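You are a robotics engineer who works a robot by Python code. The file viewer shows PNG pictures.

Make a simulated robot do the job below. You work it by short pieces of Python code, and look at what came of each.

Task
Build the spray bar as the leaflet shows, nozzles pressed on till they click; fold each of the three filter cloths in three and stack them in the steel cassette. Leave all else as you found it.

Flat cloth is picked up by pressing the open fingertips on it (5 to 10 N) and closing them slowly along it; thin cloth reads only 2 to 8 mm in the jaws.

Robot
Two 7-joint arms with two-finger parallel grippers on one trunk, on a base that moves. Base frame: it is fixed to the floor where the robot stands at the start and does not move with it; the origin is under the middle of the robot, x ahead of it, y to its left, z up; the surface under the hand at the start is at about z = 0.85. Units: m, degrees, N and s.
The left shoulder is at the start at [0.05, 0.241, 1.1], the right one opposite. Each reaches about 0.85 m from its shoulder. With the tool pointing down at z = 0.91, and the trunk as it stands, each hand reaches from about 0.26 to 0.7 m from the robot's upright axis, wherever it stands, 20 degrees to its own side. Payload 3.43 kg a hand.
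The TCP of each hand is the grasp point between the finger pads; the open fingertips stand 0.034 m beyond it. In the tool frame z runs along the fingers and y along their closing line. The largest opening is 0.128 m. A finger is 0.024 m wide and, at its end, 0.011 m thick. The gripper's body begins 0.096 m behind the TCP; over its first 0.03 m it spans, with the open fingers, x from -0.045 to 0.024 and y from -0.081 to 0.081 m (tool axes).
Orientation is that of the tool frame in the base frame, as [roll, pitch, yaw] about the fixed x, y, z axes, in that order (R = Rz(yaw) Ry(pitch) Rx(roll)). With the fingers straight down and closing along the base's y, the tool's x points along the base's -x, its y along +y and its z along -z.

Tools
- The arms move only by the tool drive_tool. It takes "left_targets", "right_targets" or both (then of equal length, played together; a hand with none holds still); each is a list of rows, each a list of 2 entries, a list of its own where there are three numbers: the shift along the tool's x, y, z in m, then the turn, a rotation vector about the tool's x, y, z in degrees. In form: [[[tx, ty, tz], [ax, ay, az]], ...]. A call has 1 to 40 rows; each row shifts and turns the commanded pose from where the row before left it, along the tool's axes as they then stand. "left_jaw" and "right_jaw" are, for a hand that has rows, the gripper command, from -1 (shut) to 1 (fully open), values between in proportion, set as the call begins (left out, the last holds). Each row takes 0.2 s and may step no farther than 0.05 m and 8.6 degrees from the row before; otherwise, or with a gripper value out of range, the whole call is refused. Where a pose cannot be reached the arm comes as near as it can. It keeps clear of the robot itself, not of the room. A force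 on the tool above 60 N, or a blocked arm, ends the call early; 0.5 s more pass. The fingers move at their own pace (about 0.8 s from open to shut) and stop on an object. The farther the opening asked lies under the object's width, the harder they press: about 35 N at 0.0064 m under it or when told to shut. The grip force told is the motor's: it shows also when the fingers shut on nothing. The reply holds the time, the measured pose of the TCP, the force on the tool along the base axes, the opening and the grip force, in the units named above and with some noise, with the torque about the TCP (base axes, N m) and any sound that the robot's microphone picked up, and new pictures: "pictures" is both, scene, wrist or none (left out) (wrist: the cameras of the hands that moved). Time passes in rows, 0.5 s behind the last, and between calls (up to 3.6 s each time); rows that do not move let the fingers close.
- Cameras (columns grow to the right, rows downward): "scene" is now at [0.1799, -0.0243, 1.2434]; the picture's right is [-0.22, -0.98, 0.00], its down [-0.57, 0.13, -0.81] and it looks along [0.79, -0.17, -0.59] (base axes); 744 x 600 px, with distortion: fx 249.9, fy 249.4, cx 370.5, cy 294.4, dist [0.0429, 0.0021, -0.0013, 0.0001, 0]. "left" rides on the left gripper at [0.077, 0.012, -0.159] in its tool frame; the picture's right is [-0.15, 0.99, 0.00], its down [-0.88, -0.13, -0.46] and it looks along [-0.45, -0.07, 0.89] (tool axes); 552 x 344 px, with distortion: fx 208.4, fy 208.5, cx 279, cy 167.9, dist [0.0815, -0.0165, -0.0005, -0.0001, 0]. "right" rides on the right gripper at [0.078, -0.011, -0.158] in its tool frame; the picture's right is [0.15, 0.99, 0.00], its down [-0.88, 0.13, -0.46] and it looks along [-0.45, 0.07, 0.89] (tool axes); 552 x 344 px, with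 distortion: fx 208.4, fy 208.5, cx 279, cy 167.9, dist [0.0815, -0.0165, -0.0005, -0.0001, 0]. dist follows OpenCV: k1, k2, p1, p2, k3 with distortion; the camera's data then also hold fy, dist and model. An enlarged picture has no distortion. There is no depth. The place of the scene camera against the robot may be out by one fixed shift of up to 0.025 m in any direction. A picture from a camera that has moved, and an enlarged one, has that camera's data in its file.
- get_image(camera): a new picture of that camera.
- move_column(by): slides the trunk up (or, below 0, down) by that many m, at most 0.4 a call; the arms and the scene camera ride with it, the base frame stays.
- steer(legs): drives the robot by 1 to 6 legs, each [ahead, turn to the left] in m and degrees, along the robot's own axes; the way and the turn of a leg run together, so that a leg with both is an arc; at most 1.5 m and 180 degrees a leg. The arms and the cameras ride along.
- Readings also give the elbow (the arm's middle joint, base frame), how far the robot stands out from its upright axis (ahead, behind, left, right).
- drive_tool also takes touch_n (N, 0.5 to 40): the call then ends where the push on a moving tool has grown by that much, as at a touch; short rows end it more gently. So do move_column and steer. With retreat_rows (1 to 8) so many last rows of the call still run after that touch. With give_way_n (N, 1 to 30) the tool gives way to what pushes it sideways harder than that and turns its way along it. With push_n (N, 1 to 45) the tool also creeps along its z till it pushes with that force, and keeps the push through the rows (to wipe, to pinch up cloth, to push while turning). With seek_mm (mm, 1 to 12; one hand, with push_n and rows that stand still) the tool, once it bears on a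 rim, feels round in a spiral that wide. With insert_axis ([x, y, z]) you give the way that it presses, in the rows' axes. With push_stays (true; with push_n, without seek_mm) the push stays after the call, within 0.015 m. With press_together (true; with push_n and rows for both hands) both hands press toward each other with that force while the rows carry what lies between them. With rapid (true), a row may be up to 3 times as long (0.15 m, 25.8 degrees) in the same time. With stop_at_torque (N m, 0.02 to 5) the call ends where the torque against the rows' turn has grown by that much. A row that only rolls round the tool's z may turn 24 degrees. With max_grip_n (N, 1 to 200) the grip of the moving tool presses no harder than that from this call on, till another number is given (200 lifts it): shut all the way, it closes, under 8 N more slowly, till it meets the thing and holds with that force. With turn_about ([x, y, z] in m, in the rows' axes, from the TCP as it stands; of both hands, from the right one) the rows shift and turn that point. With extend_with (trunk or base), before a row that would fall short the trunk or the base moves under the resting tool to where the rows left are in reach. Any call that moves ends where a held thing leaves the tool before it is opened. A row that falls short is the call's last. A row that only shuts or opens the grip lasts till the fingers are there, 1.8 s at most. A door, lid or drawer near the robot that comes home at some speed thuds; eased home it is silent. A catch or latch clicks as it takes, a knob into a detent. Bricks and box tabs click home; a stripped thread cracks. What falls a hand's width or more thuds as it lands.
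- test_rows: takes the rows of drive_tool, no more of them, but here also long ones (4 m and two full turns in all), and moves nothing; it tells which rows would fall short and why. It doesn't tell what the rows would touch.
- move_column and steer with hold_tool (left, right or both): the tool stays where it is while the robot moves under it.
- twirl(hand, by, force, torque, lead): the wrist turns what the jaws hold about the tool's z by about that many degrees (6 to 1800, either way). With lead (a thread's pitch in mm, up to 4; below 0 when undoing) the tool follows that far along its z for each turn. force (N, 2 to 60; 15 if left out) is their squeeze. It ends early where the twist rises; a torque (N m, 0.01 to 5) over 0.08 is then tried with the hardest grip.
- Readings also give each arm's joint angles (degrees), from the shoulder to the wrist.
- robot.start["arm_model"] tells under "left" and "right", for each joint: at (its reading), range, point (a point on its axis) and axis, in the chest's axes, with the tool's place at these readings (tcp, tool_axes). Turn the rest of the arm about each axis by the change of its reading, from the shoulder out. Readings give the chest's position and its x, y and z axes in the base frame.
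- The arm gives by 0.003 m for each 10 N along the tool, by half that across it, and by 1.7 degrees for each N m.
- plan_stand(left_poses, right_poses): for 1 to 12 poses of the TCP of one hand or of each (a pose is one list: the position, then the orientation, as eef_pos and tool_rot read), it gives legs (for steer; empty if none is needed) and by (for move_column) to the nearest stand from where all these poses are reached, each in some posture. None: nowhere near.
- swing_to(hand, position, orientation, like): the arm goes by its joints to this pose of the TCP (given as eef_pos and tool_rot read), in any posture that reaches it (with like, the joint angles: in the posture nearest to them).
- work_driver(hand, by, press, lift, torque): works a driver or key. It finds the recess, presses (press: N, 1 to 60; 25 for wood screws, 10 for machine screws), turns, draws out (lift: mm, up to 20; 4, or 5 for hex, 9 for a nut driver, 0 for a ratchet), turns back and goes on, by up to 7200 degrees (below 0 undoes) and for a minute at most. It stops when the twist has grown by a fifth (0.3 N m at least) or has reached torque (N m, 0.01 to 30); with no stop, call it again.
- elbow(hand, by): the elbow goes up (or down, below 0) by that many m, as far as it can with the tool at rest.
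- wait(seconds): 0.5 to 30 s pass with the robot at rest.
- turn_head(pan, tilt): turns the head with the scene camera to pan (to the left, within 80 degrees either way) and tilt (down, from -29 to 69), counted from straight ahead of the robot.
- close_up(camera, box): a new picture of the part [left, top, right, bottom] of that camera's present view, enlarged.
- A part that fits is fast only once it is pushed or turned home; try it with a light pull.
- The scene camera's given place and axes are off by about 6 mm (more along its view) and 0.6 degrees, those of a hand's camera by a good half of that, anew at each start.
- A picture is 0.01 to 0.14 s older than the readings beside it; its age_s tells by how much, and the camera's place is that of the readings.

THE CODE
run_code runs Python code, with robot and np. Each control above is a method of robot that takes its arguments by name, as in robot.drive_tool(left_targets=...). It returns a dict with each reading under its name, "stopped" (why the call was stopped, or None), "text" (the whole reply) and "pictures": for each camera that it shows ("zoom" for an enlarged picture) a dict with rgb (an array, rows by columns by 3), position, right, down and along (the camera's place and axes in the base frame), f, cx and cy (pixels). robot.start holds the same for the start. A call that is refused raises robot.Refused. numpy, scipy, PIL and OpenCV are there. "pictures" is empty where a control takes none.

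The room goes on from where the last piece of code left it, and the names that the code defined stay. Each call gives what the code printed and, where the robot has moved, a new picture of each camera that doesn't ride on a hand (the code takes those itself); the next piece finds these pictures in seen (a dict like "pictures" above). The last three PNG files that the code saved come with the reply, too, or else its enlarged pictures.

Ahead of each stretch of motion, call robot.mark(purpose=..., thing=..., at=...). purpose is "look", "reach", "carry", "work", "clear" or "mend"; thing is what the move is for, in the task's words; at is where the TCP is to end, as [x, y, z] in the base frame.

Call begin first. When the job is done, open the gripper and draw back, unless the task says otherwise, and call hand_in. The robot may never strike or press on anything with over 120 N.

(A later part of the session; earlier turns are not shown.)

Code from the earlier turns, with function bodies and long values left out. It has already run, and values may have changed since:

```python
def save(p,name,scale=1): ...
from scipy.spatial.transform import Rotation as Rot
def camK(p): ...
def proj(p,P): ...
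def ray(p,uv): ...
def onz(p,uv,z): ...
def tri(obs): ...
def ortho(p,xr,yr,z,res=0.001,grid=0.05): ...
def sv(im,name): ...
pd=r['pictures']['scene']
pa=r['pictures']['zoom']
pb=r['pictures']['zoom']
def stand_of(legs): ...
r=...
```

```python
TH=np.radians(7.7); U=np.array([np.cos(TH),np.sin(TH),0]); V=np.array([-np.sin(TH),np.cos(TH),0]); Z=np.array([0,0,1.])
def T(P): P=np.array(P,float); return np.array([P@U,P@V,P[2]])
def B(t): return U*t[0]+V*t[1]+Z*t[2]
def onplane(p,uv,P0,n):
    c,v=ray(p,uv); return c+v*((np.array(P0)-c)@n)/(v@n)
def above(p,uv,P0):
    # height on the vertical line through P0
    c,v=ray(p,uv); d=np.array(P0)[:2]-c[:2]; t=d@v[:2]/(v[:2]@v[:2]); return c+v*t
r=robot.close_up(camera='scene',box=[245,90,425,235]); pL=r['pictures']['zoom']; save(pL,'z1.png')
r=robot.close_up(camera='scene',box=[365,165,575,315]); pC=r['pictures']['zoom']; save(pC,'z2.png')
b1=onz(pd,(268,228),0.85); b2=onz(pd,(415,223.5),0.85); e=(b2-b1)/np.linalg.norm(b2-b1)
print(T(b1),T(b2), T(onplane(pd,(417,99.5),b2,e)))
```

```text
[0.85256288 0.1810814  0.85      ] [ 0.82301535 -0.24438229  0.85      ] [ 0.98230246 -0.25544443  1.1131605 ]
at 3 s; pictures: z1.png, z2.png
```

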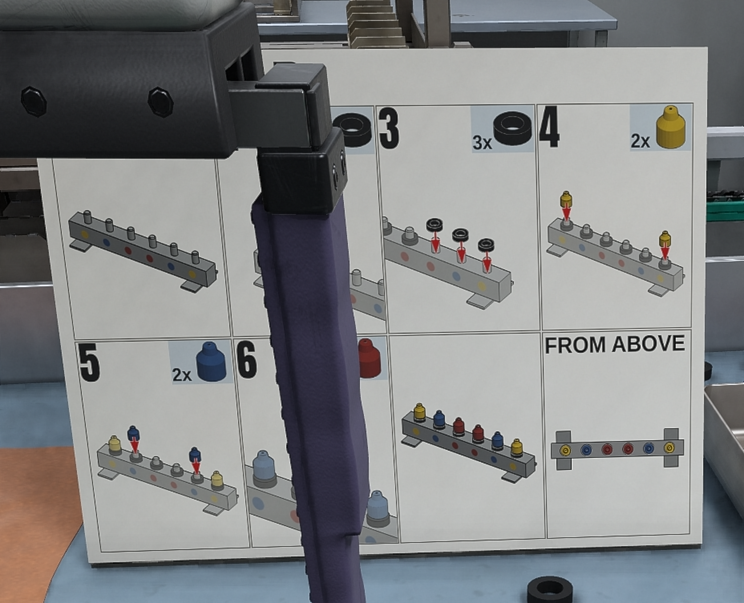

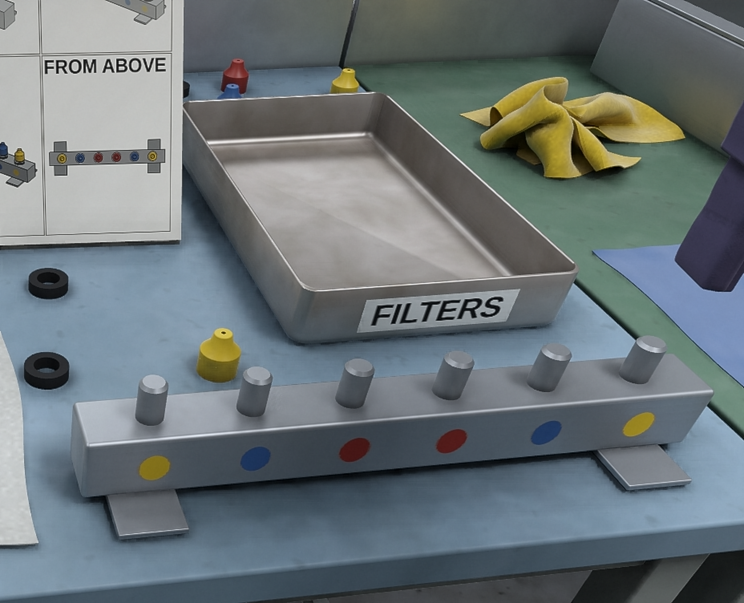

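```python
r=robot.close_up(camera='right',box=[220,125,345,245]); pR1=r['pictures']['zoom']; save(pR1,'z1.png',1.5)
r=robot.close_up(camera='right',box=[335,125,475,245]); pR2=r['pictures']['zoom']; save(pR2,'z2.png',1.5)
r=robot.close_up(camera='left',box=[15,150,255,270]); pL1=r['pictures']['zoom']; save(pL1,'z3.png',2)
print(pR1['rgb'].shape,pR2['rgb'].shape,pL1['rgb'].shape)
```

```text
(347, 552, 3) (347, 552, 3) (347, 552, 3)
at 3 s; pictures: z1.png, z2.png, z3.png
```

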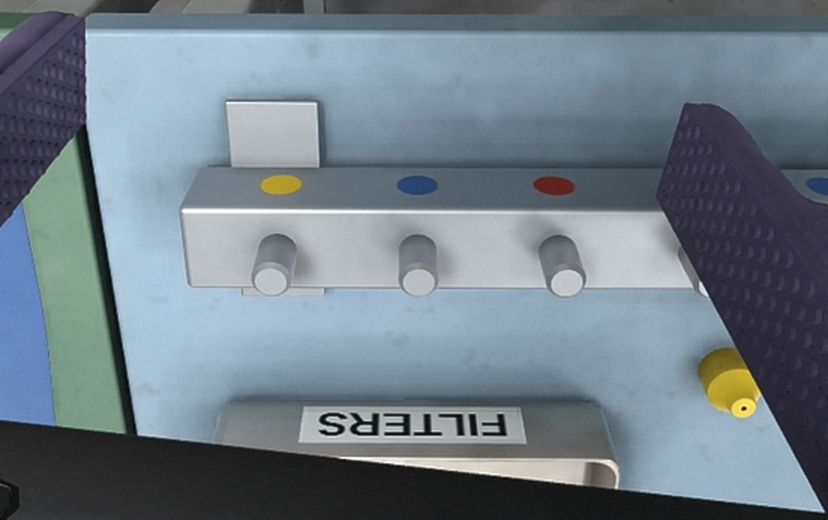

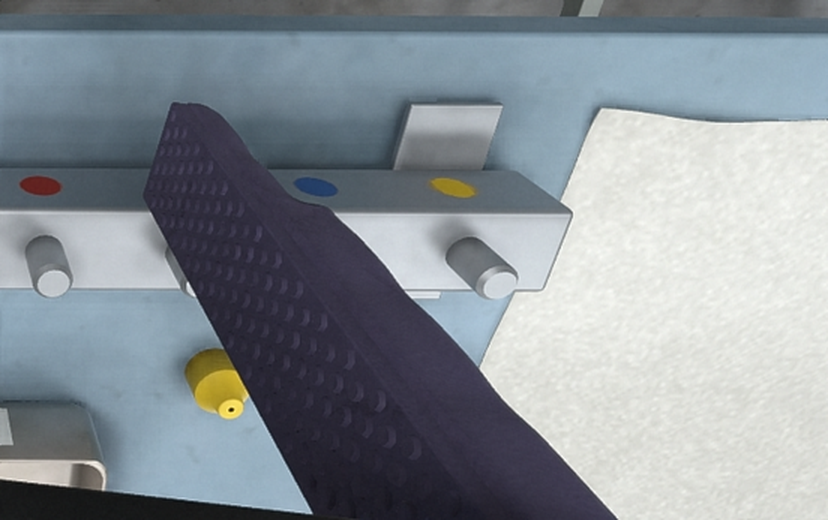

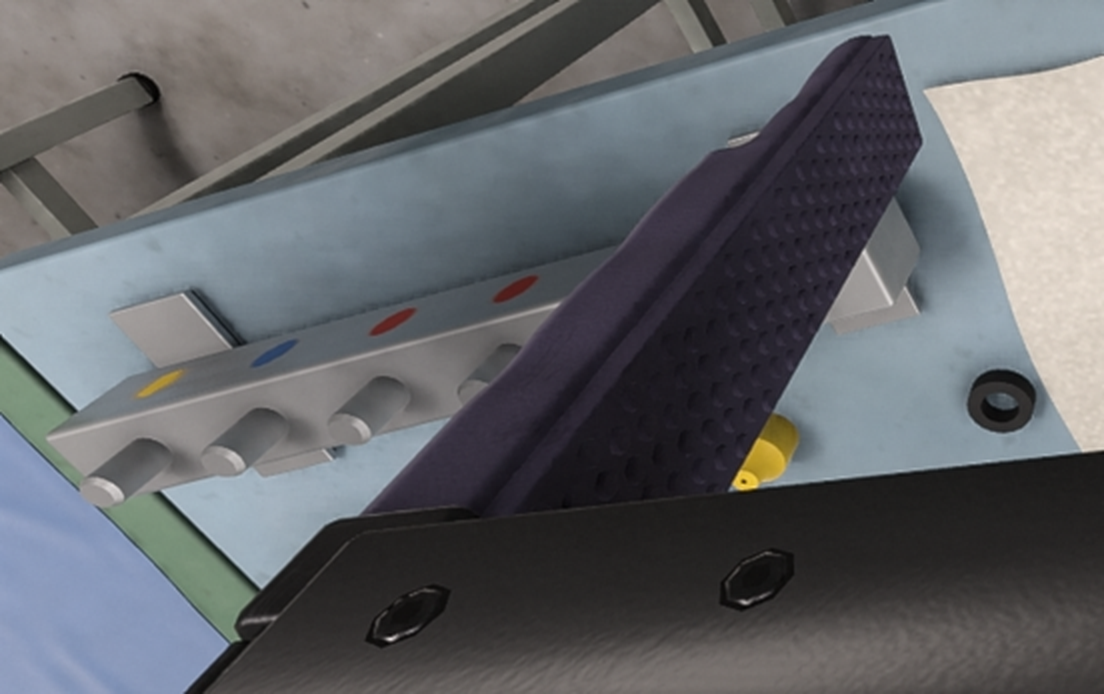

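```python
np.set_printoptions(precision=4,suppress=True,linewidth=160)
def s(uv,k): return ((uv[0]+0.5)/k-0.5,(uv[1]+0.5)/k-0.5)
obs={
's6':[(pR1,s((271,281),1.5)),(pL1,s((99,492),2)),(pC,(651,342))],
's5':[(pR1,s((419,282),1.5)),(pL1,s((222,461),2)),(pC,(556,350))],
's4':[(pR1,s((567,283),1.5)),(pL1,s((348,431),2)),(pC,(459,357))],
's1':[(pR2,s((499,286),1.5)),(pC,(153,381))],
'ynoz':[(pR1,s((743,409),1.5)),(pL1,s((745,482),2)),(pC,(223,333))],
'clothc':[(pR2,s((601,109),1.5)),(pL1,s((924,89),2)),(pC,(38,545))],
'footc':[(pR1,s((226,102),1.5)),(pL1,s((111,312),2)),(pC,(691,481))],
'barc':[(pR1,s((181,209),1.5)),(pL1,s((48,439),2)),(pC,(712,393))],
}
for n,o in obs.items():
    X,e=tri(o); X2,e2=tri(o[:2]); print(n,T(X),np.round(e,4),' hands only',T(X2),np.round(e2,4))
for uv in [(292,342),(555,326)]: print('cass bottom',T(onz(pC,uv,0.85)))
for uv in [(308,290),(577,272),(385,93),(184,102)]: print('cass rim',T(onz(pC,uv,0.90)),T(onz(pC,uv,0.895)))
for uv in [(48,277),(46,364)]: print('washer',T(onz(pC,uv,0.858)))
```

```text
s6 [ 0.5443 -0.4385  0.922 ] [0.0022 0.0032 0.0045]  hands only [ 0.543  -0.4406  0.9203] [0.0012 0.0012]
s5 [ 0.544  -0.3799  0.9219] [0.002  0.0034 0.0044]  hands only [ 0.5429 -0.3817  0.9199] [0.0014 0.0014]
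s4 [ 0.5438 -0.3213  0.9226] [0.002  0.0032 0.0044]  hands only [ 0.5428 -0.3228  0.9203] [0.0012 0.0012]
s1 [ 0.5438 -0.1466  0.9251] [0.0032 0.0032]  hands only [ 0.5438 -0.1466  0.9251] [0.0032 0.0032]
ynoz [ 0.6411 -0.2208  0.8822] [0.0011 0.0025 0.003 ]  hands only [ 0.6408 -0.2213  0.8802] [0.001 0.001]
clothc [ 0.4934 -0.0772  0.8576] [0.0021 0.0042 0.0048]  hands only [ 0.4925 -0.0769  0.8536] [0.0017 0.0017]
footc [ 0.4945 -0.4639  0.8569] [0.0019 0.0029 0.0039]  hands only [ 0.4935 -0.466   0.8544] [0.0011 0.0011]
barc [ 0.5267 -0.4782  0.8963] [0.002  0.0018 0.0036]  hands only [ 0.5255 -0.48    0.8954] [0.0003 0.0003]
cass bottom [ 0.6733 -0.2851  0.85  ]
cass bottom [ 0.6667 -0.48    0.85  ]
cass rim [ 0.6614 -0.2809  0.9   ] [ 0.6689 -0.2848  0.895 ]
cass rim [ 0.6585 -0.4688  0.9   ] [ 0.6659 -0.4756  0.895 ]
cass rim [ 0.9699 -0.4687  0.9   ] [ 0.9821 -0.4755  0.895 ]
cass rim [ 0.9744 -0.2809  0.9   ] [ 0.9867 -0.2849  0.895 ]
washer [ 0.7682 -0.1255  0.858 ]
washer [ 0.6605 -0.1071  0.858 ]
at 3 s; pictures: none, as the robot has not moved
```

```python
AM=robot.start['arm_model']
def rotm(a,t):
    K=np.array([[0,-a[2],a[1]],[a[2],0,-a[0]],[-a[1],a[0],0]]); return np.eye(3)+np.sin(t)*K+(1-np.cos(t))*K@K
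MOD={}
for h in ('left','right'):
    m=AM[h]; ax=np.array(m['axis']); ax/=np.linalg.norm(ax,axis=1)[:,None]
    R0=np.array(m['tool_axes']).T; u_,s_,vt=np.linalg.svd(R0); R0=u_@vt
    MOD[h]=dict(q0=np.array(m['at']),rng=np.array(m['range']),pt=np.array(m['point']),ax=ax,p0=np.array(m['tcp']),R0=R0)
def fk(h,q,full=False):
    m=MOD[h]; R=np.eye(3); t=np.zeros(3); P=[];A=[]
    for i in range(7):
        P.append(R@m['pt'][i]+t); A.append(R@m['ax'][i])
        Ri=rotm(m['ax'][i],np.radians(q[i]-m['q0'][i])); ti=m['pt'][i]-Ri@m['pt'][i]
        t=R@ti+t; R=R@Ri
    p=R@m['p0']+t; Rt=R@m['R0']
    if full: return p,Rt,np.array(P),np.array(A)
    return p,Rt
def ik(h,p,R,q,it=60,marg=3,center=0.0):
    m=MOD[h]; q=np.array(q,float); lo=m['rng'][:,0]+marg; hi=m['rng'][:,1]-marg
    for k in range(it):
        pc,Rc,P,A=fk(h,q,True)
        e=np.r_[p-pc,0.25*Rot.from_matrix(R@Rc.T).as_rotvec()]
        if np.linalg.norm(e)<2e-4 and (center==0 or k>it//2): break
        J=np.vstack([np.cross(A,pc-P).T,0.25*A.T])
        act=np.ones(7)
        for _ in range(3):
            Jw=J*act; Jp=Jw.T@np.linalg.inv(Jw@Jw.T+4e-4*np.eye(6))
            dq=np.degrees(Jp@e)
            if center and k<it//2:
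                g=-((q-(lo+hi)/2)/((hi-lo)/2))**5*center*act
                dq+=(np.eye(7)-Jp@Jw)@g
            bad=((q+dq>hi)&(q>=hi-1e-6))|((q+dq<lo)&(q<=lo+1e-6))
            if not (bad&(act>0)).any(): break
            act[bad]=0
        dq*=min(1,20/max(1e-9,np.abs(dq).max())); q=np.clip(q+dq,lo,hi)
    pc,Rc=fk(h,q); err=np.linalg.norm(np.r_[p-pc,0.25*Rot.from_matrix(R@Rc.T).as_rotvec()])
    return q,err
RD=np.array([[-1,0,0],[0,1,0],[0,0,-1.]])
def Rz(d): return Rot.from_euler('z',d,degrees=True).as_matrix()
def Ry(d): return Rot.from_euler('y',d,degrees=True).as_matrix()
def Rx(d): return Rot.from_euler('x',d,degrees=True).as_matrix()
def tool(yaw,pitch=0,spin=0):
    # yaw in bench axes; pitch: fingers lean away (along the yaw direction); spin about the tool axis
    return Rz(7.7+yaw)@Ry(-pitch)@Rz(spin)@RD
for h in MOD:
    p,R,P,A=fk(h,MOD[h]['q0'],True); print(h,p,R.round(2).tolist())
    best=0
    for e in range(2,145,10):
        q=MOD[h]['q0'].copy(); q[3]=e; p,R,P,A=fk(h,q,True); print(e,round(np.linalg.norm(P[5]-P[1]),3),end='; ')
    print()
```

```text
left [ 0.4242  0.1203 -0.0288] [[-1.0, -0.0, -0.0], [-0.0, 1.0, -0.0], [0.0, -0.0, -1.0]]
2 0.611; 12 0.611; 22 0.606; 32 0.597; 42 0.584; 52 0.566; 62 0.543; 72 0.517; 82 0.487; 92 0.453; 102 0.415; 112 0.374; 122 0.331; 132 0.285; 142 0.237; 
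right [ 0.4717 -0.3306 -0.0319] [[-1.0, 0.0, 0.0], [0.0, 1.0, -0.0], [-0.0, -0.0, -1.0]]
2 0.611; 12 0.611; 22 0.606; 32 0.597; 42 0.584; 52 0.566; 62 0.544; 72 0.517; 82 0.487; 92 0.453; 102 0.415; 112 0.374; 122 0.331; 132 0.285; 142 0.237;
at 3 s; pictures: none, as the robot has not moved
```

```python
def to_chest(P,R,st):
    # st=(u,v,heading rel bench,chest z); P in base frame
    c=B([st[0],st[1],st[3]]); Rh=Rz(7.7+st[2]); return Rh.T@(P-c),Rh.T@R
rs=np.random.RandomState(0)
def body_clear(h,q):
    p,R,P,A=fk(h,q,True)
    pts=[P[3],(P[3]+P[5])/2,P[5],p-R[:,2]*0.12,p+R@np.array([0.08,0,-0.16]),p]
    d=[]
    for x in pts:
        dx=max(abs(x[0]-0.02)-0.08,0); dy=max(abs(x[1])-0.10,0); d.append(np.hypot(dx,dy))
    return min(d)
def solve(h,P,R,st,seeds=None,n=3):
    p,Rr=to_chest(P,R,st); best=None
    S=list(seeds or [])+[MOD[h]['q0']]+[rs.uniform(*MOD[h]['rng'].T) for _ in range(n)]
    for q0 in S:
        q,e=ik(h,p,Rr,q0,it=40)
        if e<1e-3 and body_clear(h,q)>0.11: return q
    return None
far=[(1.12,-0.378),(1.088,-0.487),(1.123,-0.32)]
def shoulder(h,st): return T(B([st[0],st[1],st[3]])+Rz(7.7+st[2])@np.array([0.05,0.2411*(1 if h=='left' else -1),0]))
import time; t0=time.time()
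for hd in (0,15,30,45,60,75):
  for v0 in (-0.1,-0.2,-0.3,-0.4):
    st=(0.28,v0,hd,1.1); sh=shoulder('right',st); out=[]
    for f in far:
        d=np.array(f)-sh[:2]; L=np.linalg.norm(d); ok=None
        for pit in range(0,70,5):
            if np.hypot(L-0.236*np.sin(np.radians(pit))+0.025*np.sin(np.radians(pit))*0, 0.875+0.236*np.cos(np.radians(pit))-1.1)<0.60: ok=pit;break
        out.append(ok)
    print(hd,v0,sh.round(2),out, 'stud dist',[round(float(np.hypot(0.543-sh[0],v-sh[1])),2) for v in (-0.146,-0.264,-0.323,-0.44)])
```

```text
0 -0.1 [ 0.33 -0.34  1.1 ] [60, 50, 60] stud dist [0.29, 0.23, 0.21, 0.23]
0 -0.2 [ 0.33 -0.44  1.1 ] [60, 45, None] stud dist [0.36, 0.28, 0.24, 0.21]
0 -0.3 [ 0.33 -0.54  1.1 ] [None, 45, None] stud dist [0.45, 0.35, 0.3, 0.24]
0 -0.4 [ 0.33 -0.64  1.1 ] [None, 50, None] stud dist [0.54, 0.43, 0.38, 0.29]
15 -0.1 [ 0.39 -0.32  1.1 ] [35, 30, 35] stud dist [0.23, 0.16, 0.15, 0.19]
15 -0.2 [ 0.39 -0.42  1.1 ] [35, 30, 40] stud dist [0.31, 0.22, 0.18, 0.15]
15 -0.3 [ 0.39 -0.52  1.1 ] [40, 25, 45] stud dist [0.4, 0.3, 0.25, 0.17]
15 -0.4 [ 0.39 -0.62  1.1 ] [50, 30, 60] stud dist [0.5, 0.39, 0.33, 0.24]
30 -0.1 [ 0.44 -0.28  1.1 ] [25, 20, 20] stud dist [0.17, 0.1, 0.11, 0.19]
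30 -0.2 [ 0.44 -0.38  1.1 ] [20, 15, 25] stud dist [0.26, 0.16, 0.12, 0.11]
30 -0.3 [ 0.44 -0.48  1.1 ] [25, 15, 25] stud dist [0.35, 0.24, 0.19, 0.11]
30 -0.4 [ 0.44 -0.58  1.1 ] [30, 15, 35] stud dist [0.45, 0.33, 0.28, 0.17]
45 -0.1 [ 0.49 -0.24  1.1 ] [15, 15, 15] stud dist [0.11, 0.06, 0.1, 0.21]
45 -0.2 [ 0.49 -0.34  1.1 ] [10, 10, 10] stud dist [0.2, 0.09, 0.06, 0.12]
45 -0.3 [ 0.49 -0.44  1.1 ] [10, 5, 15] stud dist [0.29, 0.18, 0.13, 0.06]
45 -0.4 [ 0.49 -0.54  1.1 ] [15, 5, 20] stud dist [0.39, 0.28, 0.22, 0.11]
60 -0.1 [ 0.51 -0.18  1.1 ] [10, 15, 10] stud dist [0.04, 0.09, 0.15, 0.26]
60 -0.2 [ 0.51 -0.28  1.1 ] [5, 5, 5] stud dist [0.13, 0.03, 0.05, 0.17]
60 -0.3 [ 0.51 -0.38  1.1 ] [5, 0, 5] stud dist [0.23, 0.12, 0.06, 0.07]
60 -0.4 [ 0.51 -0.48  1.1 ] [5, 0, 10] stud dist [0.33, 0.22, 0.16, 0.05]
75 -0.1 [ 0.53 -0.11  1.1 ] [15, 20, 10] stud dist [0.04, 0.15, 0.21, 0.33]
75 -0.2 [ 0.53 -0.21  1.1 ] [5, 10, 5] stud dist [0.07, 0.05, 0.11, 0.23]
75 -0.3 [ 0.53 -0.31  1.1 ] [0, 0, 0] stud dist [0.17, 0.05, 0.02, 0.13]
75 -0.4 [ 0.53 -0.41  1.1 ] [0, 0, 5] stud dist [0.27, 0.15, 0.09, 0.03]
at 3 s; pictures: none, as the robot has not moved
```

```python
def pose6(t,R): return [*map(float,B(t)),*map(float,Rot.from_matrix(R).as_euler('xyz',degrees=True))]
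def stand_T(legs,cur=(-0.0026,0.0014,0.0)):
    x,y,h=cur
    for a,t in legs:
        x+=a*np.cos(np.radians(h)); y+=a*np.sin(np.radians(h)); h+=t
    t=T([x,y,0]); return round(float(t[0]),3),round(float(t[1]),3),round(float(h-7.7),1)
def PS(**k):
    r=robot.plan_stand(**k); return (stand_T(r['legs']),r['by']) if r['legs'] is not None else None
t0=time.time()
for pit in (15,25,35):
  for yw,ys in ((20,0),(20,45),(20,90),(20,-45)):
    P=[pose6((1.12,-0.378,0.89),tool(yw,pit)),pose6((1.12,-0.32,0.88),tool(yw,pit)),pose6((1.088,-0.487,0.89),tool(yw,pit))]
    S=[pose6((0.543,v,0.95),tool(ys,pit)) for v in (-0.146,-0.264,-0.323,-0.44)]
    print(pit,yw,ys,'far',PS(right_poses=P),'far+1-3',PS(right_poses=P+S[:2]),'all',PS(right_poses=P+S),round(time.time()-t0))
```

```text
15 20 0 far None far+1-3 None all None 1
15 20 45 far None far+1-3 None all None 1
15 20 90 far None far+1-3 None all None 2
15 20 -45 far None far+1-3 None all None 2
25 20 0 far ((0.265, -0.262, 82.3), -0.1) far+1-3 None all None 3
25 20 45 far ((0.265, -0.262, 82.3), -0.1) far+1-3 None all None 4
25 20 90 far ((0.265, -0.262, 82.3), -0.1) far+1-3 None all None 4
25 20 -45 far ((0.265, -0.262, 82.3), -0.1) far+1-3 None all None 5
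35 20 0 far ((0.265, -0.262, 82.3), -0.1) far+1-3 None all None 5
35 20 45 far ((0.265, -0.262, 82.3), -0.1) far+1-3 None all None 6
35 20 90 far ((0.265, -0.262, 82.3), -0.1) far+1-3 None all None 6
35 20 -45 far ((0.265, -0.262, 82.3), -0.1) far+1-3 None all None 7
at 3 s; pictures: scene
```

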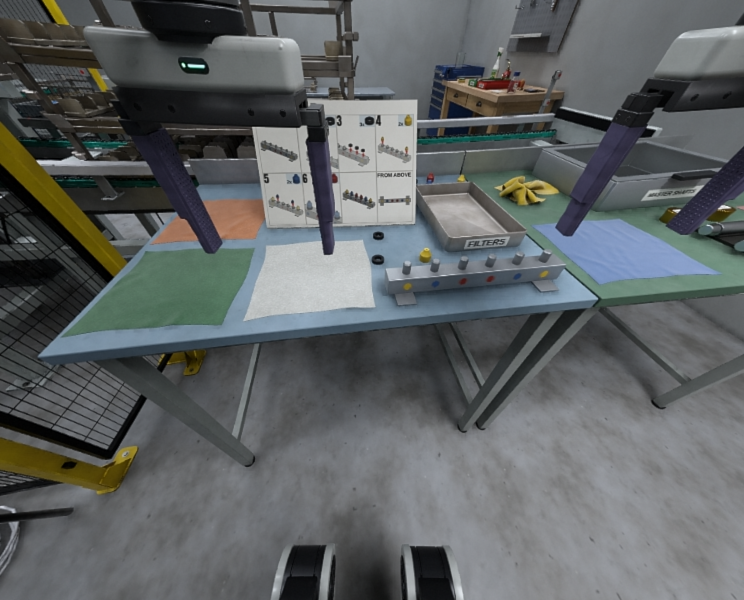

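```python
def probe_poses(x,y,hd,L):
    Rh=Rz(hd); c=np.array([x,y,1.1]); out={'left':[],'right':[]}
    for h,sg in (('left',1),('right',-1)):
        for a in (0,45,90):
            d=Rz(sg*a)@np.array([1,0,0.]); P=c+Rh@(np.array([0.05,sg*0.2411,0])+d*L); R=Rh@Rz(sg*a)@Ry(-90)@RD
            R=Rh@Rz(sg*a)@Ry(-80)@RD
            out[h].append([*map(float,P),*map(float,Rot.from_matrix(R).as_euler('xyz',degrees=True))])
    return dict(left_poses=out['left'],right_poses=out['right'])
for L in (0.76,0.78,0.80,0.81,0.82,0.83,0.84):
    r=robot.plan_stand(**probe_poses(-0.0026,0.0014,0,L)); print(L,r['legs'],r['by'])
```

```text
0.76 [[0.075, 0.0]] 0.0
0.78 [[0.075, 0.0]] 0.0
0.8 [[0.075, 0.0]] 0.0
0.81 [] 0.0
0.82 None None
0.83 None None
0.84 None None
at 3 s; pictures: scene
```

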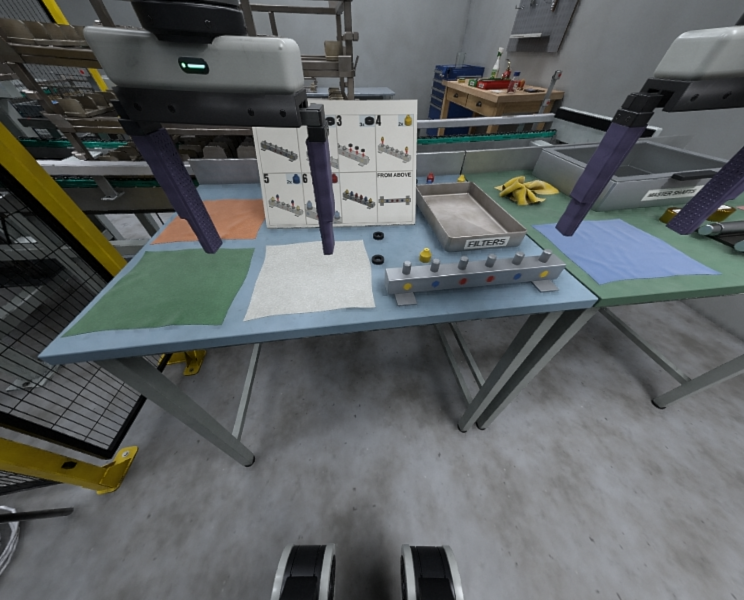

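```python
def probe_poses(x,y,hd,L,z=1.0,angs=(0,80)):
    Rh=Rz(hd); c=np.array([x,y,z]); out={'left':[],'right':[]}
    for h,sg in (('left',1),('right',-1)):
        for a in angs:
            d=Rz(sg*a)@np.array([1,0,0.]); P=c+Rh@(np.array([0.05,sg*0.2411,0])+d*L); R=Rh@Rz(sg*a)@RD
            out[h].append([*map(float,P),*map(float,Rot.from_matrix(R).as_euler('xyz',degrees=True))])
    return dict(left_poses=out['left'],right_poses=out['right'])
for L in (0.5,0.53,0.55,0.56,0.57,0.58,0.59,0.60):
    t0=time.time()
    print(L,PS(**probe_poses(-0.0026,0.0014,0,L)),PS(**probe_poses(-0.0026+0.15,0.0014-0.3,60,L)),T([-0.0026+0.15,0.0014-0.3,0]),round(time.time()-t0,1))
```

```text
0.5 ((0.072, -0.008, -7.7), 0.1) ((0.2, -0.177, 52.3), 0.1) [ 0.1061 -0.3157  0.    ] 0.3
0.53 ((0.072, -0.008, -7.7), 0.1) ((0.116, -0.241, 52.3), 0.1) [ 0.1061 -0.3157  0.    ] 0.3
0.55 ((0.072, -0.008, -7.7), 0.1) ((0.116, -0.241, 52.3), 0.1) [ 0.1061 -0.3157  0.    ] 0.3
0.56 ((0.072, -0.008, -7.7), 0.1) ((0.2, -0.177, 52.3), 0.1) [ 0.1061 -0.3157  0.    ] 0.3
0.57 ((0.072, -0.008, -7.7), 0.1) ((0.2, -0.177, 52.3), 0.1) [ 0.1061 -0.3157  0.    ] 0.3
0.58 ((0.146, -0.018, -7.7), 0.1) None [ 0.1061 -0.3157  0.    ] 0.4
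0.59 None None [ 0.1061 -0.3157  0.    ] 0.3
0.6 None None [ 0.1061 -0.3157  0.    ] 0.3
at 3 s; pictures: scene
```

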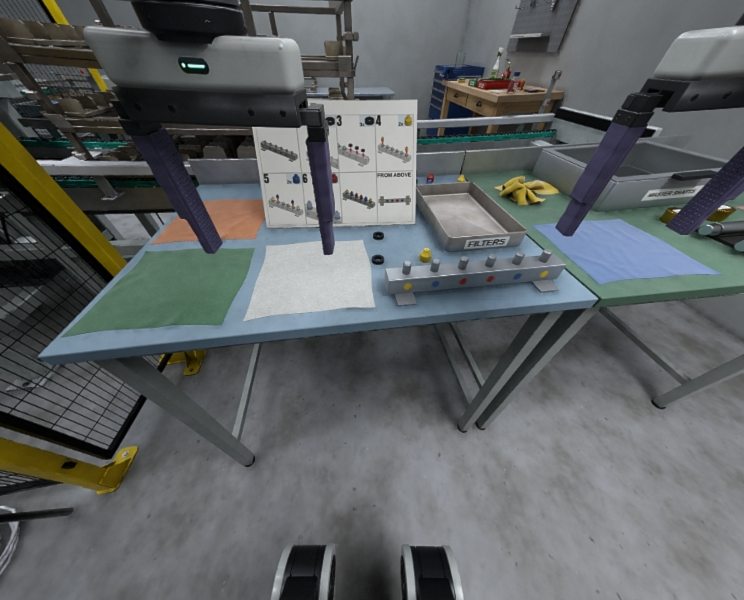

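```python
found=set(); t0=time.time()
rs=np.random.RandomState(1)
while time.time()-t0<100:
    v=rs.uniform(-1.0,0.3); mode=rs.randint(4)
    if mode==0:
        k=dict(right_poses=[pose6((rs.uniform(0.9,1.15),v,1.0),tool(rs.uniform(-30,60),rs.uniform(0,25)))])
    elif mode==1:
        u=rs.uniform(0.8,0.95); k=dict(right_poses=[pose6((u,v-0.24,1.0),tool(0,0))],left_poses=[pose6((u,v+0.24,1.0),tool(0,0))])
    else:
        hd=rs.uniform(15,110); c=B([rs.uniform(0.24,0.33),v,0]); k=probe_poses(c[0],c[1],hd+7.7,rs.uniform(0.5,0.57))
    r=PS(**k)
    if r: found.add(r[0])
by={}
for u,v,h in found:
    if u>0.19: by.setdefault(h,[]).append((v,u))
for h in sorted(by): print(h,[(round(v,2),u) for v,u in sorted(by[h])])
```

```text
-7.7 [(-0.26, 0.265), (-0.19, 0.275), (-0.11, 0.285), (-0.04, 0.295), (0.04, 0.305)]
7.3 [(-0.95, 0.324), (-0.11, 0.285), (-0.04, 0.295), (0.04, 0.305), (0.11, 0.315)]
22.3 [(-0.87, 0.258), (-0.71, 0.205), (-0.26, 0.265), (-0.19, 0.275), (0.05, 0.231), (0.12, 0.241), (0.2, 0.251)]
52.3 [(-1.01, 0.238), (-0.71, 0.205), (-0.18, 0.2), (-0.1, 0.211), (-0.03, 0.221), (0.05, 0.231)]
82.3 [(-0.94, 0.248), (-0.87, 0.258), (-0.78, 0.194), (-0.71, 0.205), (-0.26, 0.265), (-0.19, 0.275), (-0.18, 0.2), (-0.11, 0.285), (-0.1, 0.211), (-0.03, 0.221), (0.05, 0.231), (0.12, 0.241), (0.2, 0.251)]
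at 3 s; pictures: scene
```

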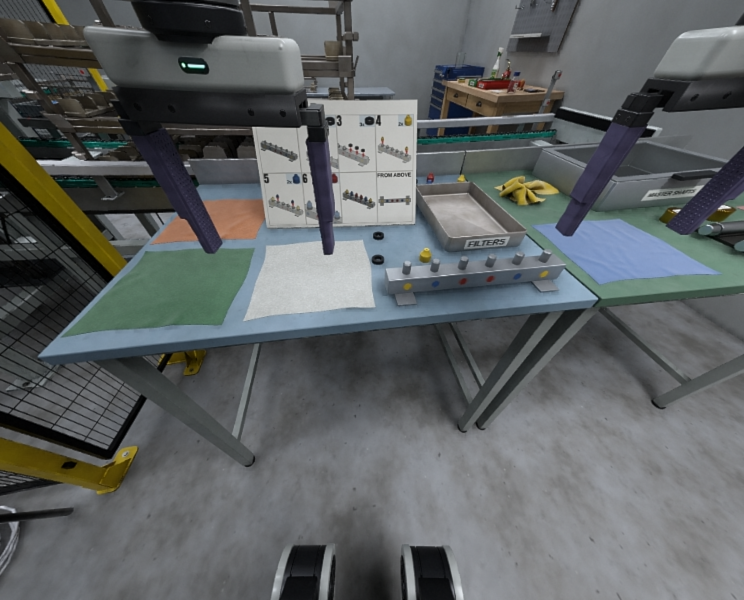

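```python
def margin(h,q): m=MOD[h]['rng']; return float(np.min(np.minimum(q-m[:,0],m[:,1]-q)))
t0=time.time()
for st in [(0.31,-0.17,10,1.1),(0.29,-0.2,20,1.1),(0.27,-0.25,25,1.1),(0.29,-0.2,20,1.2)]:
    sh=shoulder('right',st); print(st,sh.round(2),[round(float(np.hypot(f[0]-sh[0],f[1]-sh[1])),2) for f in far])
    for pit in (30,):
        for v in (-0.146,-0.264,-0.323,-0.382,-0.44):
            o=[]
            for yw in range(-180,180,30):
                q=solve('right',B((0.543,v,0.95)),tool(yw,pit),st,n=3)
                if q is not None: o.append((yw,int(q[3])))
            print('  ',pit,v,o)
    print(time.time()-t0)
```

```text
(0.31, -0.17, 10, 1.1) [ 0.4 -0.4  1.1] [0.72, 0.69, 0.73]
   30 -0.146 [(-180, 113), (-150, 105), (-120, 102), (-90, 105), (120, 137)]
   30 -0.264 [(-180, 129), (-150, 125), (-120, 125), (-90, 129), (150, 136)]
   30 -0.323 [(-180, 133), (-150, 132), (-120, 134), (-90, 140), (150, 139)]
   30 -0.382 [(-150, 136)]
   30 -0.44 [(-180, 135), (-150, 139), (120, 138), (150, 135)]
9.096062183380127
(0.29, -0.2, 20, 1.1) [ 0.42 -0.41  1.1 ] [0.7, 0.67, 0.71]
   30 -0.146 [(-180, 114), (-150, 106), (-120, 102), (-90, 104), (-60, 111), (120, 139), (150, 126)]
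   30 -0.264 [(-180, 131), (-150, 126), (-120, 126), (-90, 129), (150, 139)]
   30 -0.323 [(-180, 136), (-150, 134), (-120, 135), (-90, 140)]
   30 -0.382 [(-150, 139)]
   30 -0.44 [(-180, 139), (150, 139)]
20.78106665611267
(0.27, -0.25, 25, 1.1) [ 0.42 -0.45  1.1 ] [0.71, 0.67, 0.72]
   30 -0.146 [(-180, 107), (-150, 98), (-120, 93), (-90, 95), (-60, 102), (120, 133), (150, 120)]
   30 -0.264 [(-180, 126), (-150, 120), (-120, 118), (-90, 121), (-60, 129)]
   30 -0.323 [(-180, 133), (-150, 129), (-120, 129), (-90, 133), (150, 140)]
   30 -0.382 [(-180, 137), (-150, 136), (-120, 138)]
   30 -0.44 [(-180, 139), (-150, 140)]
30.287098169326782
(0.29, -0.2, 20, 1.2) [ 0.42 -0.41  1.2 ] [0.7, 0.67, 0.71]
   30 -0.146 [(-180, 115), (-150, 106), (-120, 102), (-90, 104), (-60, 112), (120, 139)]
   30 -0.264 [(-150, 127), (-120, 126), (-90, 129)]
   30 -0.323 [(-180, 137), (-150, 134), (-120, 135), (-90, 140)]
   30 -0.382 [(-180, 139), (-150, 140)]
   30 -0.44 [(-180, 139), (150, 139)]
40.797067165374756
at 3 s; pictures: none, as the robot has not moved
```

```python
S={'last':r if 'left_eef_pos' in r else robot.start}
S['last']=robot.start
def upd(r):
    if 'left_eef_pos' in r: S['last']=r
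    return r
def cur(h):
    r=S['last']; return np.array(r[h+'_eef_pos'],float),Rot.from_euler('xyz',r[h+'_tool_rot'],degrees=True).as_matrix()
def stand():
    x,y,hd=S['last']['robot x, y, heading']; c=S['last']['chest position']; t=T(c); return (t[0],t[1],hd-7.7,c[2])
def brief(r,hs=('left','right')):
    o=['t=%.1f'%r['clock']]
    if r.get('stopped'): o.append('STOPPED: %s'%r['stopped'])
    for h in hs:
        R=Rot.from_euler('xyz',r[h+'_tool_rot'],degrees=True).as_matrix()
        o.append('%s T=%s zT=%s F=%s w=%.4f g=%.1f q=%s'%(h[0].upper(),T(r[h+'_eef_pos']).round(4),T(R[:,2]).round(3),T(r[h+'_wrist_force']).round(1),r[h+'_gripper_width'],r[h+'_grasp_force'],np.round(r[h+'_joint angles']).astype(int).tolist()))
    known=('clock','left_','right_','trunk travel','robot x','stands out','chest ','head pan')
    ex=[l for l in r['text'].split('\n') if l and not l.startswith(known)]
    print('\n  '.join(o+ex))
def dense(P0,R0,wps,blend=0.04):
    Ps=[P0]+[np.array(w[0],float) for w in wps]; Rs=[R0]
    for w in wps: Rs.append(w[1] if w[1] is not None else Rs[-1])
    n=len(Ps)-1; L=[max(np.linalg.norm(Ps[i+1]-Ps[i]),1e-6) for i in range(n)]
    def at(sv):
        i=min(int(sv),n-1); f=sv-i
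        return Ps[i]+(Ps[i+1]-Ps[i])*f, Rs[i]@Rot.from_rotvec(Rot.from_matrix(Rs[i].T@Rs[i+1]).as_rotvec()*f).as_matrix()
    out=[]
    for sv in np.linspace(0,n,n*100+1):
        p,R=at(sv); k=int(round(sv))
        if 0<k<n:
            bl=wps[k-1][2] if len(wps[k-1])>2 else blend
            a=min(bl/L[k-1],0.5); b=min(bl/L[k],0.5)
            if bl>0 and k-a<sv<k+b:
                t=0.5*(sv-(k-a))/a if sv<k else 0.5+0.5*(sv-k)/b
                p=(1-t)**2*at(k-a)[0]+2*t*(1-t)*Ps[k]+t*t*at(k+b)[0]
        out.append((p,R))
    return out
def sample(D,v=0.2,w=36,n=None,ease=True):
    d=[0]
    for (p,R),(p2,R2) in zip(D[:-1],D[1:]):
        d.append(d[-1]+max(np.linalg.norm(p2-p)/(v*0.2),np.degrees(np.linalg.norm(Rot.from_matrix(R.T@R2).as_rotvec()))/(w*0.2),1e-9))
    d=np.array(d)
    if n is None: n=max(1,int(np.ceil(d[-1]+(1.4 if ease and d[-1]>1 else 0))))
    wt=np.ones(n)
    if ease and n>=3:
        wt[0]=0.5; wt[-1]=0.35
        if n>=5: wt[-2]=0.75
    ts=np.cumsum(wt)/wt.sum()*d[-1]; out=[]
    for t in ts:
        i=min(max(np.searchsorted(d,t),1),len(d)-1); f=np.clip((t-d[i-1])/(d[i]-d[i-1]),0,1)
        out.append((D[i-1][0]*(1-f)+D[i][0]*f,D[i-1][1]@Rot.from_rotvec(Rot.from_matrix(D[i-1][1].T@D[i][1]).as_rotvec()*f).as_matrix()))
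    return out
def to_rows(P0,R0,seq):
    rows=[]; p,R=P0,R0
    for p2,R2 in seq:
        rows.append([[float(x) for x in R.T@(p2-p)],[float(x) for x in np.degrees(Rot.from_matrix(R.T@R2).as_rotvec())]]); p,R=p2,R2
    return rows
ZROW=[[0,0,0],[0,0,0]]
def plan(left=None,right=None,v=0.2,w=36,blend=0.04,ease=True):
    Ds={h:dense(*cur(h),[(B(x[0]),)+tuple(x[1:]) for x in wp],blend) for h,wp in (('left',left),('right',right)) if wp}
    n=max(len(sample(D,v,w,ease=ease)) for D in Ds.values())
    return {h:sample(D,v,w,n,ease=ease) for h,D in Ds.items()}
def jaw(wd): return float(np.clip(2*wd/0.128-1,-1,1))
def rows_of(seqs,hold=0): return {h+'_targets':to_rows(*cur(h),sq)+[ZROW]*hold for h,sq in seqs.items()}
def test(left=None,right=None,**k):
    r=robot.test_rows(**rows_of(plan(left,right,**k))); print(r['text']); return r
def go(left=None,right=None,v=0.2,w=36,blend=0.04,hold=0,lj=None,rj=None,ease=True,quiet=False,**k):
    a=rows_of(plan(left,right,v,w,blend,ease),hold)
    if lj is not None: a['left_jaw']=jaw(lj)
    if rj is not None: a['right_jaw']=jaw(rj)
    r=upd(robot.drive_tool(**a,**k))
    if not quiet: brief(r,[h for h,x in (('left',left),('right',right)) if x])
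    return r
def mark(purpose,thing,t): robot.mark(purpose=purpose,thing=thing,at=[float(x) for x in B(t)])
def legs_to(u,v,hd):
    x,y,h=S['last']['robot x, y, heading']; P=B([u,v,0]); d=P[:2]-[x,y]; a=np.degrees(np.arctan2(d[1],d[0]))
    wrap=lambda t:(t+180)%360-180
    return [[0.0,float(wrap(a-h))],[float(np.linalg.norm(d)),0.0],[0.0,float(wrap(hd+7.7-a))]]
lg=legs_to(0.24,-0.22,-5); print(lg)
mark('reach','washers and spray bar (drive to the bench)',(0.67,-0.137,1.07))
r=upd(robot.steer(legs=lg)); print(r['text']); print(stand())
ps1=r['pictures']['scene']
save(robot.get_image(camera='left')['pictures']['left'],'z1.png',2)
save(robot.get_image(camera='right')['pictures']['right'],'z2.png',2)
```

```text
Traceback (most recent call last):
  File "code19", line 2, in <module>
    S={'last':r if 'left_eef_pos' in r else robot.start}
                   ^^^^^^^^^^^^^^^^^^^
TypeError: argument of type 'NoneType' is not iterable
at 3 s; pictures: none, as the robot has not moved
```

```python
S={'last':robot.start}
def upd(r):
    if 'left_eef_pos' in r: S['last']=r
    return r
def cur(h):
    r=S['last']; return np.array(r[h+'_eef_pos'],float),Rot.from_euler('xyz',r[h+'_tool_rot'],degrees=True).as_matrix()
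def stand():
    x,y,hd=S['last']['robot x, y, heading']; c=S['last']['chest position']; t=T(c); return (float(t[0]),float(t[1]),hd-7.7,c[2])
def brief(r,hs=('left','right')):
    o=['t=%.1f'%r['clock']]
    if r.get('stopped'): o.append('STOPPED: %s'%r['stopped'])
    for h in hs:
        R=Rot.from_euler('xyz',r[h+'_tool_rot'],degrees=True).as_matrix()
        o.append('%s T=%s zT=%s F=%s w=%.4f g=%.1f q=%s'%(h[0].upper(),T(r[h+'_eef_pos']).round(4),T(R[:,2]).round(3),T(r[h+'_wrist_force']).round(1),r[h+'_gripper_width'],r[h+'_grasp_force'],np.round(r[h+'_joint angles']).astype(int).tolist()))
    known=('clock','left_','right_','trunk travel','robot x','stands out','chest ','head pan')
    ex=[l for l in r['text'].split('\n') if l and not l.startswith(known)]
    print('\n  '.join(o+ex))
def dense(P0,R0,wps,blend=0.04):
    Ps=[P0]+[np.array(w[0],float) for w in wps]; Rs=[R0]
    for w in wps: Rs.append(w[1] if w[1] is not None else Rs[-1])
    n=len(Ps)-1; L=[max(np.linalg.norm(Ps[i+1]-Ps[i]),1e-6) for i in range(n)]
    def at(sv):
        i=min(int(sv),n-1); f=sv-i
        return Ps[i]+(Ps[i+1]-Ps[i])*f, Rs[i]@Rot.from_rotvec(Rot.from_matrix(Rs[i].T@Rs[i+1]).as_rotvec()*f).as_matrix()
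    out=[]
    for sv in np.linspace(0,n,n*100+1):
        p,R=at(sv); k=int(round(sv))
        if 0<k<n:
            bl=wps[k-1][2] if len(wps[k-1])>2 else blend
            a=min(bl/L[k-1],0.5); b=min(bl/L[k],0.5)
            if bl>0 and k-a<sv<k+b:
                t=0.5*(sv-(k-a))/a if sv<k else 0.5+0.5*(sv-k)/b
                p=(1-t)**2*at(k-a)[0]+2*t*(1-t)*Ps[k]+t*t*at(k+b)[0]
        out.append((p,R))
    return out
def sample(D,v=0.2,w=36,n=None,ease=True):
    d=[0]
    for (p,R),(p2,R2) in zip(D[:-1],D[1:]):
        d.append(d[-1]+max(np.linalg.norm(p2-p)/(v*0.2),np.degrees(np.linalg.norm(Rot.from_matrix(R.T@R2).as_rotvec()))/(w*0.2),1e-9))
    d=np.array(d)
    if n is None: n=max(1,int(np.ceil(d[-1]+(1.4 if ease and d[-1]>1 else 0))))
    wt=np.ones(n)
    if ease and n>=3:
        wt[0]=0.5; wt[-1]=0.35
        if n>=5: wt[-2]=0.75
    ts=np.cumsum(wt)/wt.sum()*d[-1]; out=[]
    for t in ts:
        i=min(max(np.searchsorted(d,t),1),len(d)-1); f=np.clip((t-d[i-1])/(d[i]-d[i-1]),0,1)
        out.append((D[i-1][0]*(1-f)+D[i][0]*f,D[i-1][1]@Rot.from_rotvec(Rot.from_matrix(D[i-1][1].T@D[i][1]).as_rotvec()*f).as_matrix()))
    return out
def to_rows(P0,R0,seq):
    rows=[]; p,R=P0,R0
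    for p2,R2 in seq:
        rows.append([[float(x) for x in R.T@(p2-p)],[float(x) for x in np.degrees(Rot.from_matrix(R.T@R2).as_rotvec())]]); p,R=p2,R2
    return rows
ZROW=[[0,0,0],[0,0,0]]
def plan(left=None,right=None,v=0.2,w=36,blend=0.04,ease=True):
    Ds={h:dense(*cur(h),[(B(x[0]),)+tuple(x[1:]) for x in wp],blend) for h,wp in (('left',left),('right',right)) if wp}
    n=max(len(sample(D,v,w,ease=ease)) for D in Ds.values())
    return {h:sample(D,v,w,n,ease=ease) for h,D in Ds.items()}
def jaw(wd): return float(np.clip(2*wd/0.128-1,-1,1))
def rows_of(seqs,hold=0): return {h+'_targets':to_rows(*cur(h),sq)+[ZROW]*hold for h,sq in seqs.items()}
def test(left=None,right=None,**k):
    r=robot.test_rows(**rows_of(plan(left,right,**k))); print(r['text']); return r
def go(left=None,right=None,v=0.2,w=36,blend=0.04,hold=0,lj=None,rj=None,ease=True,quiet=False,**k):
    a=rows_of(plan(left,right,v,w,blend,ease),hold)
    if lj is not None: a['left_jaw']=jaw(lj)
    if rj is not None: a['right_jaw']=jaw(rj)
    r=upd(robot.drive_tool(**a,**k))
    if not quiet: brief(r,[h for h,x in (('left',left),('right',right)) if x])
    return r
def mark(purpose,thing,t): robot.mark(purpose=purpose,thing=thing,at=[float(x) for x in B(t)])
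def legs_to(u,v,hd):
    x,y,h=S['last']['robot x, y, heading']; P=B([u,v,0]); d=P[:2]-[x,y]; a=np.degrees(np.arctan2(d[1],d[0]))
    wrap=lambda t:(t+180)%360-180
    return [[0.0,float(wrap(a-h))],[float(np.linalg.norm(d)),0.0],[0.0,float(wrap(hd+7.7-a))]]
lg=legs_to(0.24,-0.22,-5); print(lg)
mark('reach','washers and spray bar (drive to the bench)',(0.67,-0.137,1.07))
r=upd(robot.steer(legs=lg)); print(r['text']); print(stand())
ps1=r['pictures']['scene']
save(robot.get_image(camera='left')['pictures']['left'],'z1.png',2)
save(robot.get_image(camera='right')['pictures']['right'],'z2.png',2)
```

```text
[[0.0, -34.75205758611881], [0.3285105084526002, 0.0], [0.0, 37.452057586118826]]
clock: 8.5
left_eef_pos: [0.6897, -0.0568, 1.0715]
left_tool_rot: [-179.9, 0.0, -177.9]
left_wrist_force: [0.5, -0.2, 0.6]
left_wrist_torque: [0.13, 0.04, -0.18]
left_gripper_width: 0.1281
left_grasp_force: 0.0
left_joint angles: [125.8, 30.0, -99.1, 94.2, -58.6, 97.0, -116.0]
left_elbow: [0.535, 0.197, 1.26]
right_eef_pos: [0.7516, -0.506, 1.0685]
right_tool_rot: [-180.0, 0.0, -178.3]
right_wrist_force: [0.6, 0.4, 0.0]
right_wrist_torque: [-0.22, 0.13, -0.06]
right_gripper_width: 0.1281
right_grasp_force: 0.1
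right_joint angles: [135.1, 49.2, -119.2, 84.9, -62.9, 99.4, -149.5]
right_elbow: [0.493, -0.648, 1.246]
trunk travel left (down, up): [-0.271, 0.13]
robot x, y, heading: [0.2685, -0.1957, 1.9]
stands out: [0.52, 0.28, 0.44, 0.54]
chest position: [0.2694, -0.1905, 1.1002]
chest axes: [[0.9995, 0.0313, 0.0], [-0.0313, 0.9995, -0.0001], [0.0, 0.0001, 1.0]]
head pan, tilt: [0.0, 44.9]
(0.24144650568099224, -0.2248781778973642, -5.800000000000001, 1.1002)
at 9 s; pictures: scene, z1.png, z2.png
```

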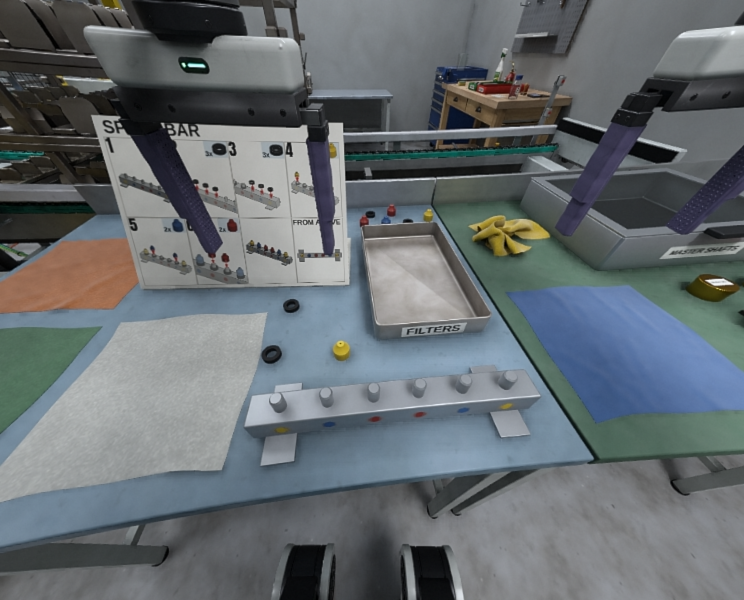

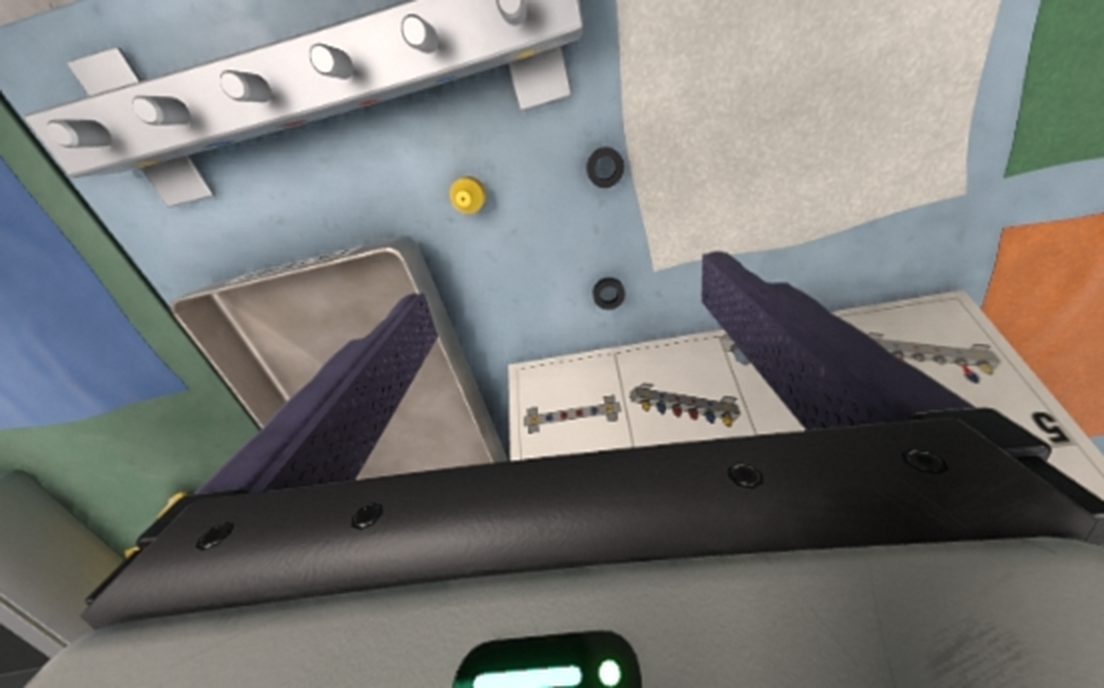

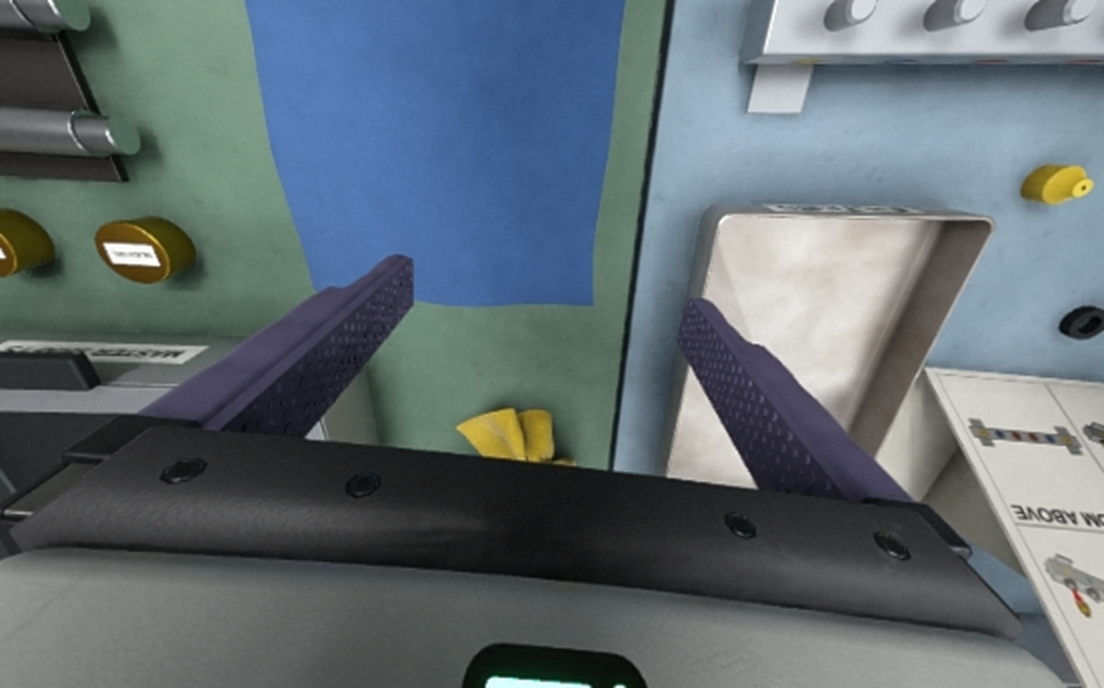

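```python
def zoom(cam,box,name=None,k=1):
    p=robot.close_up(camera=cam,box=[float(x) for x in box])['pictures']['zoom']
    if name: save(p,name,k)
    return p
pF=zoom('scene',[335,175,455,265],'z1.png')
pS=zoom('scene',[95,110,365,300],'z2.png')
pN=zoom('left',[140,0,340,165],'z3.png',2)
```

```text
at 9 s; pictures: z1.png, z2.png, z3.png
```

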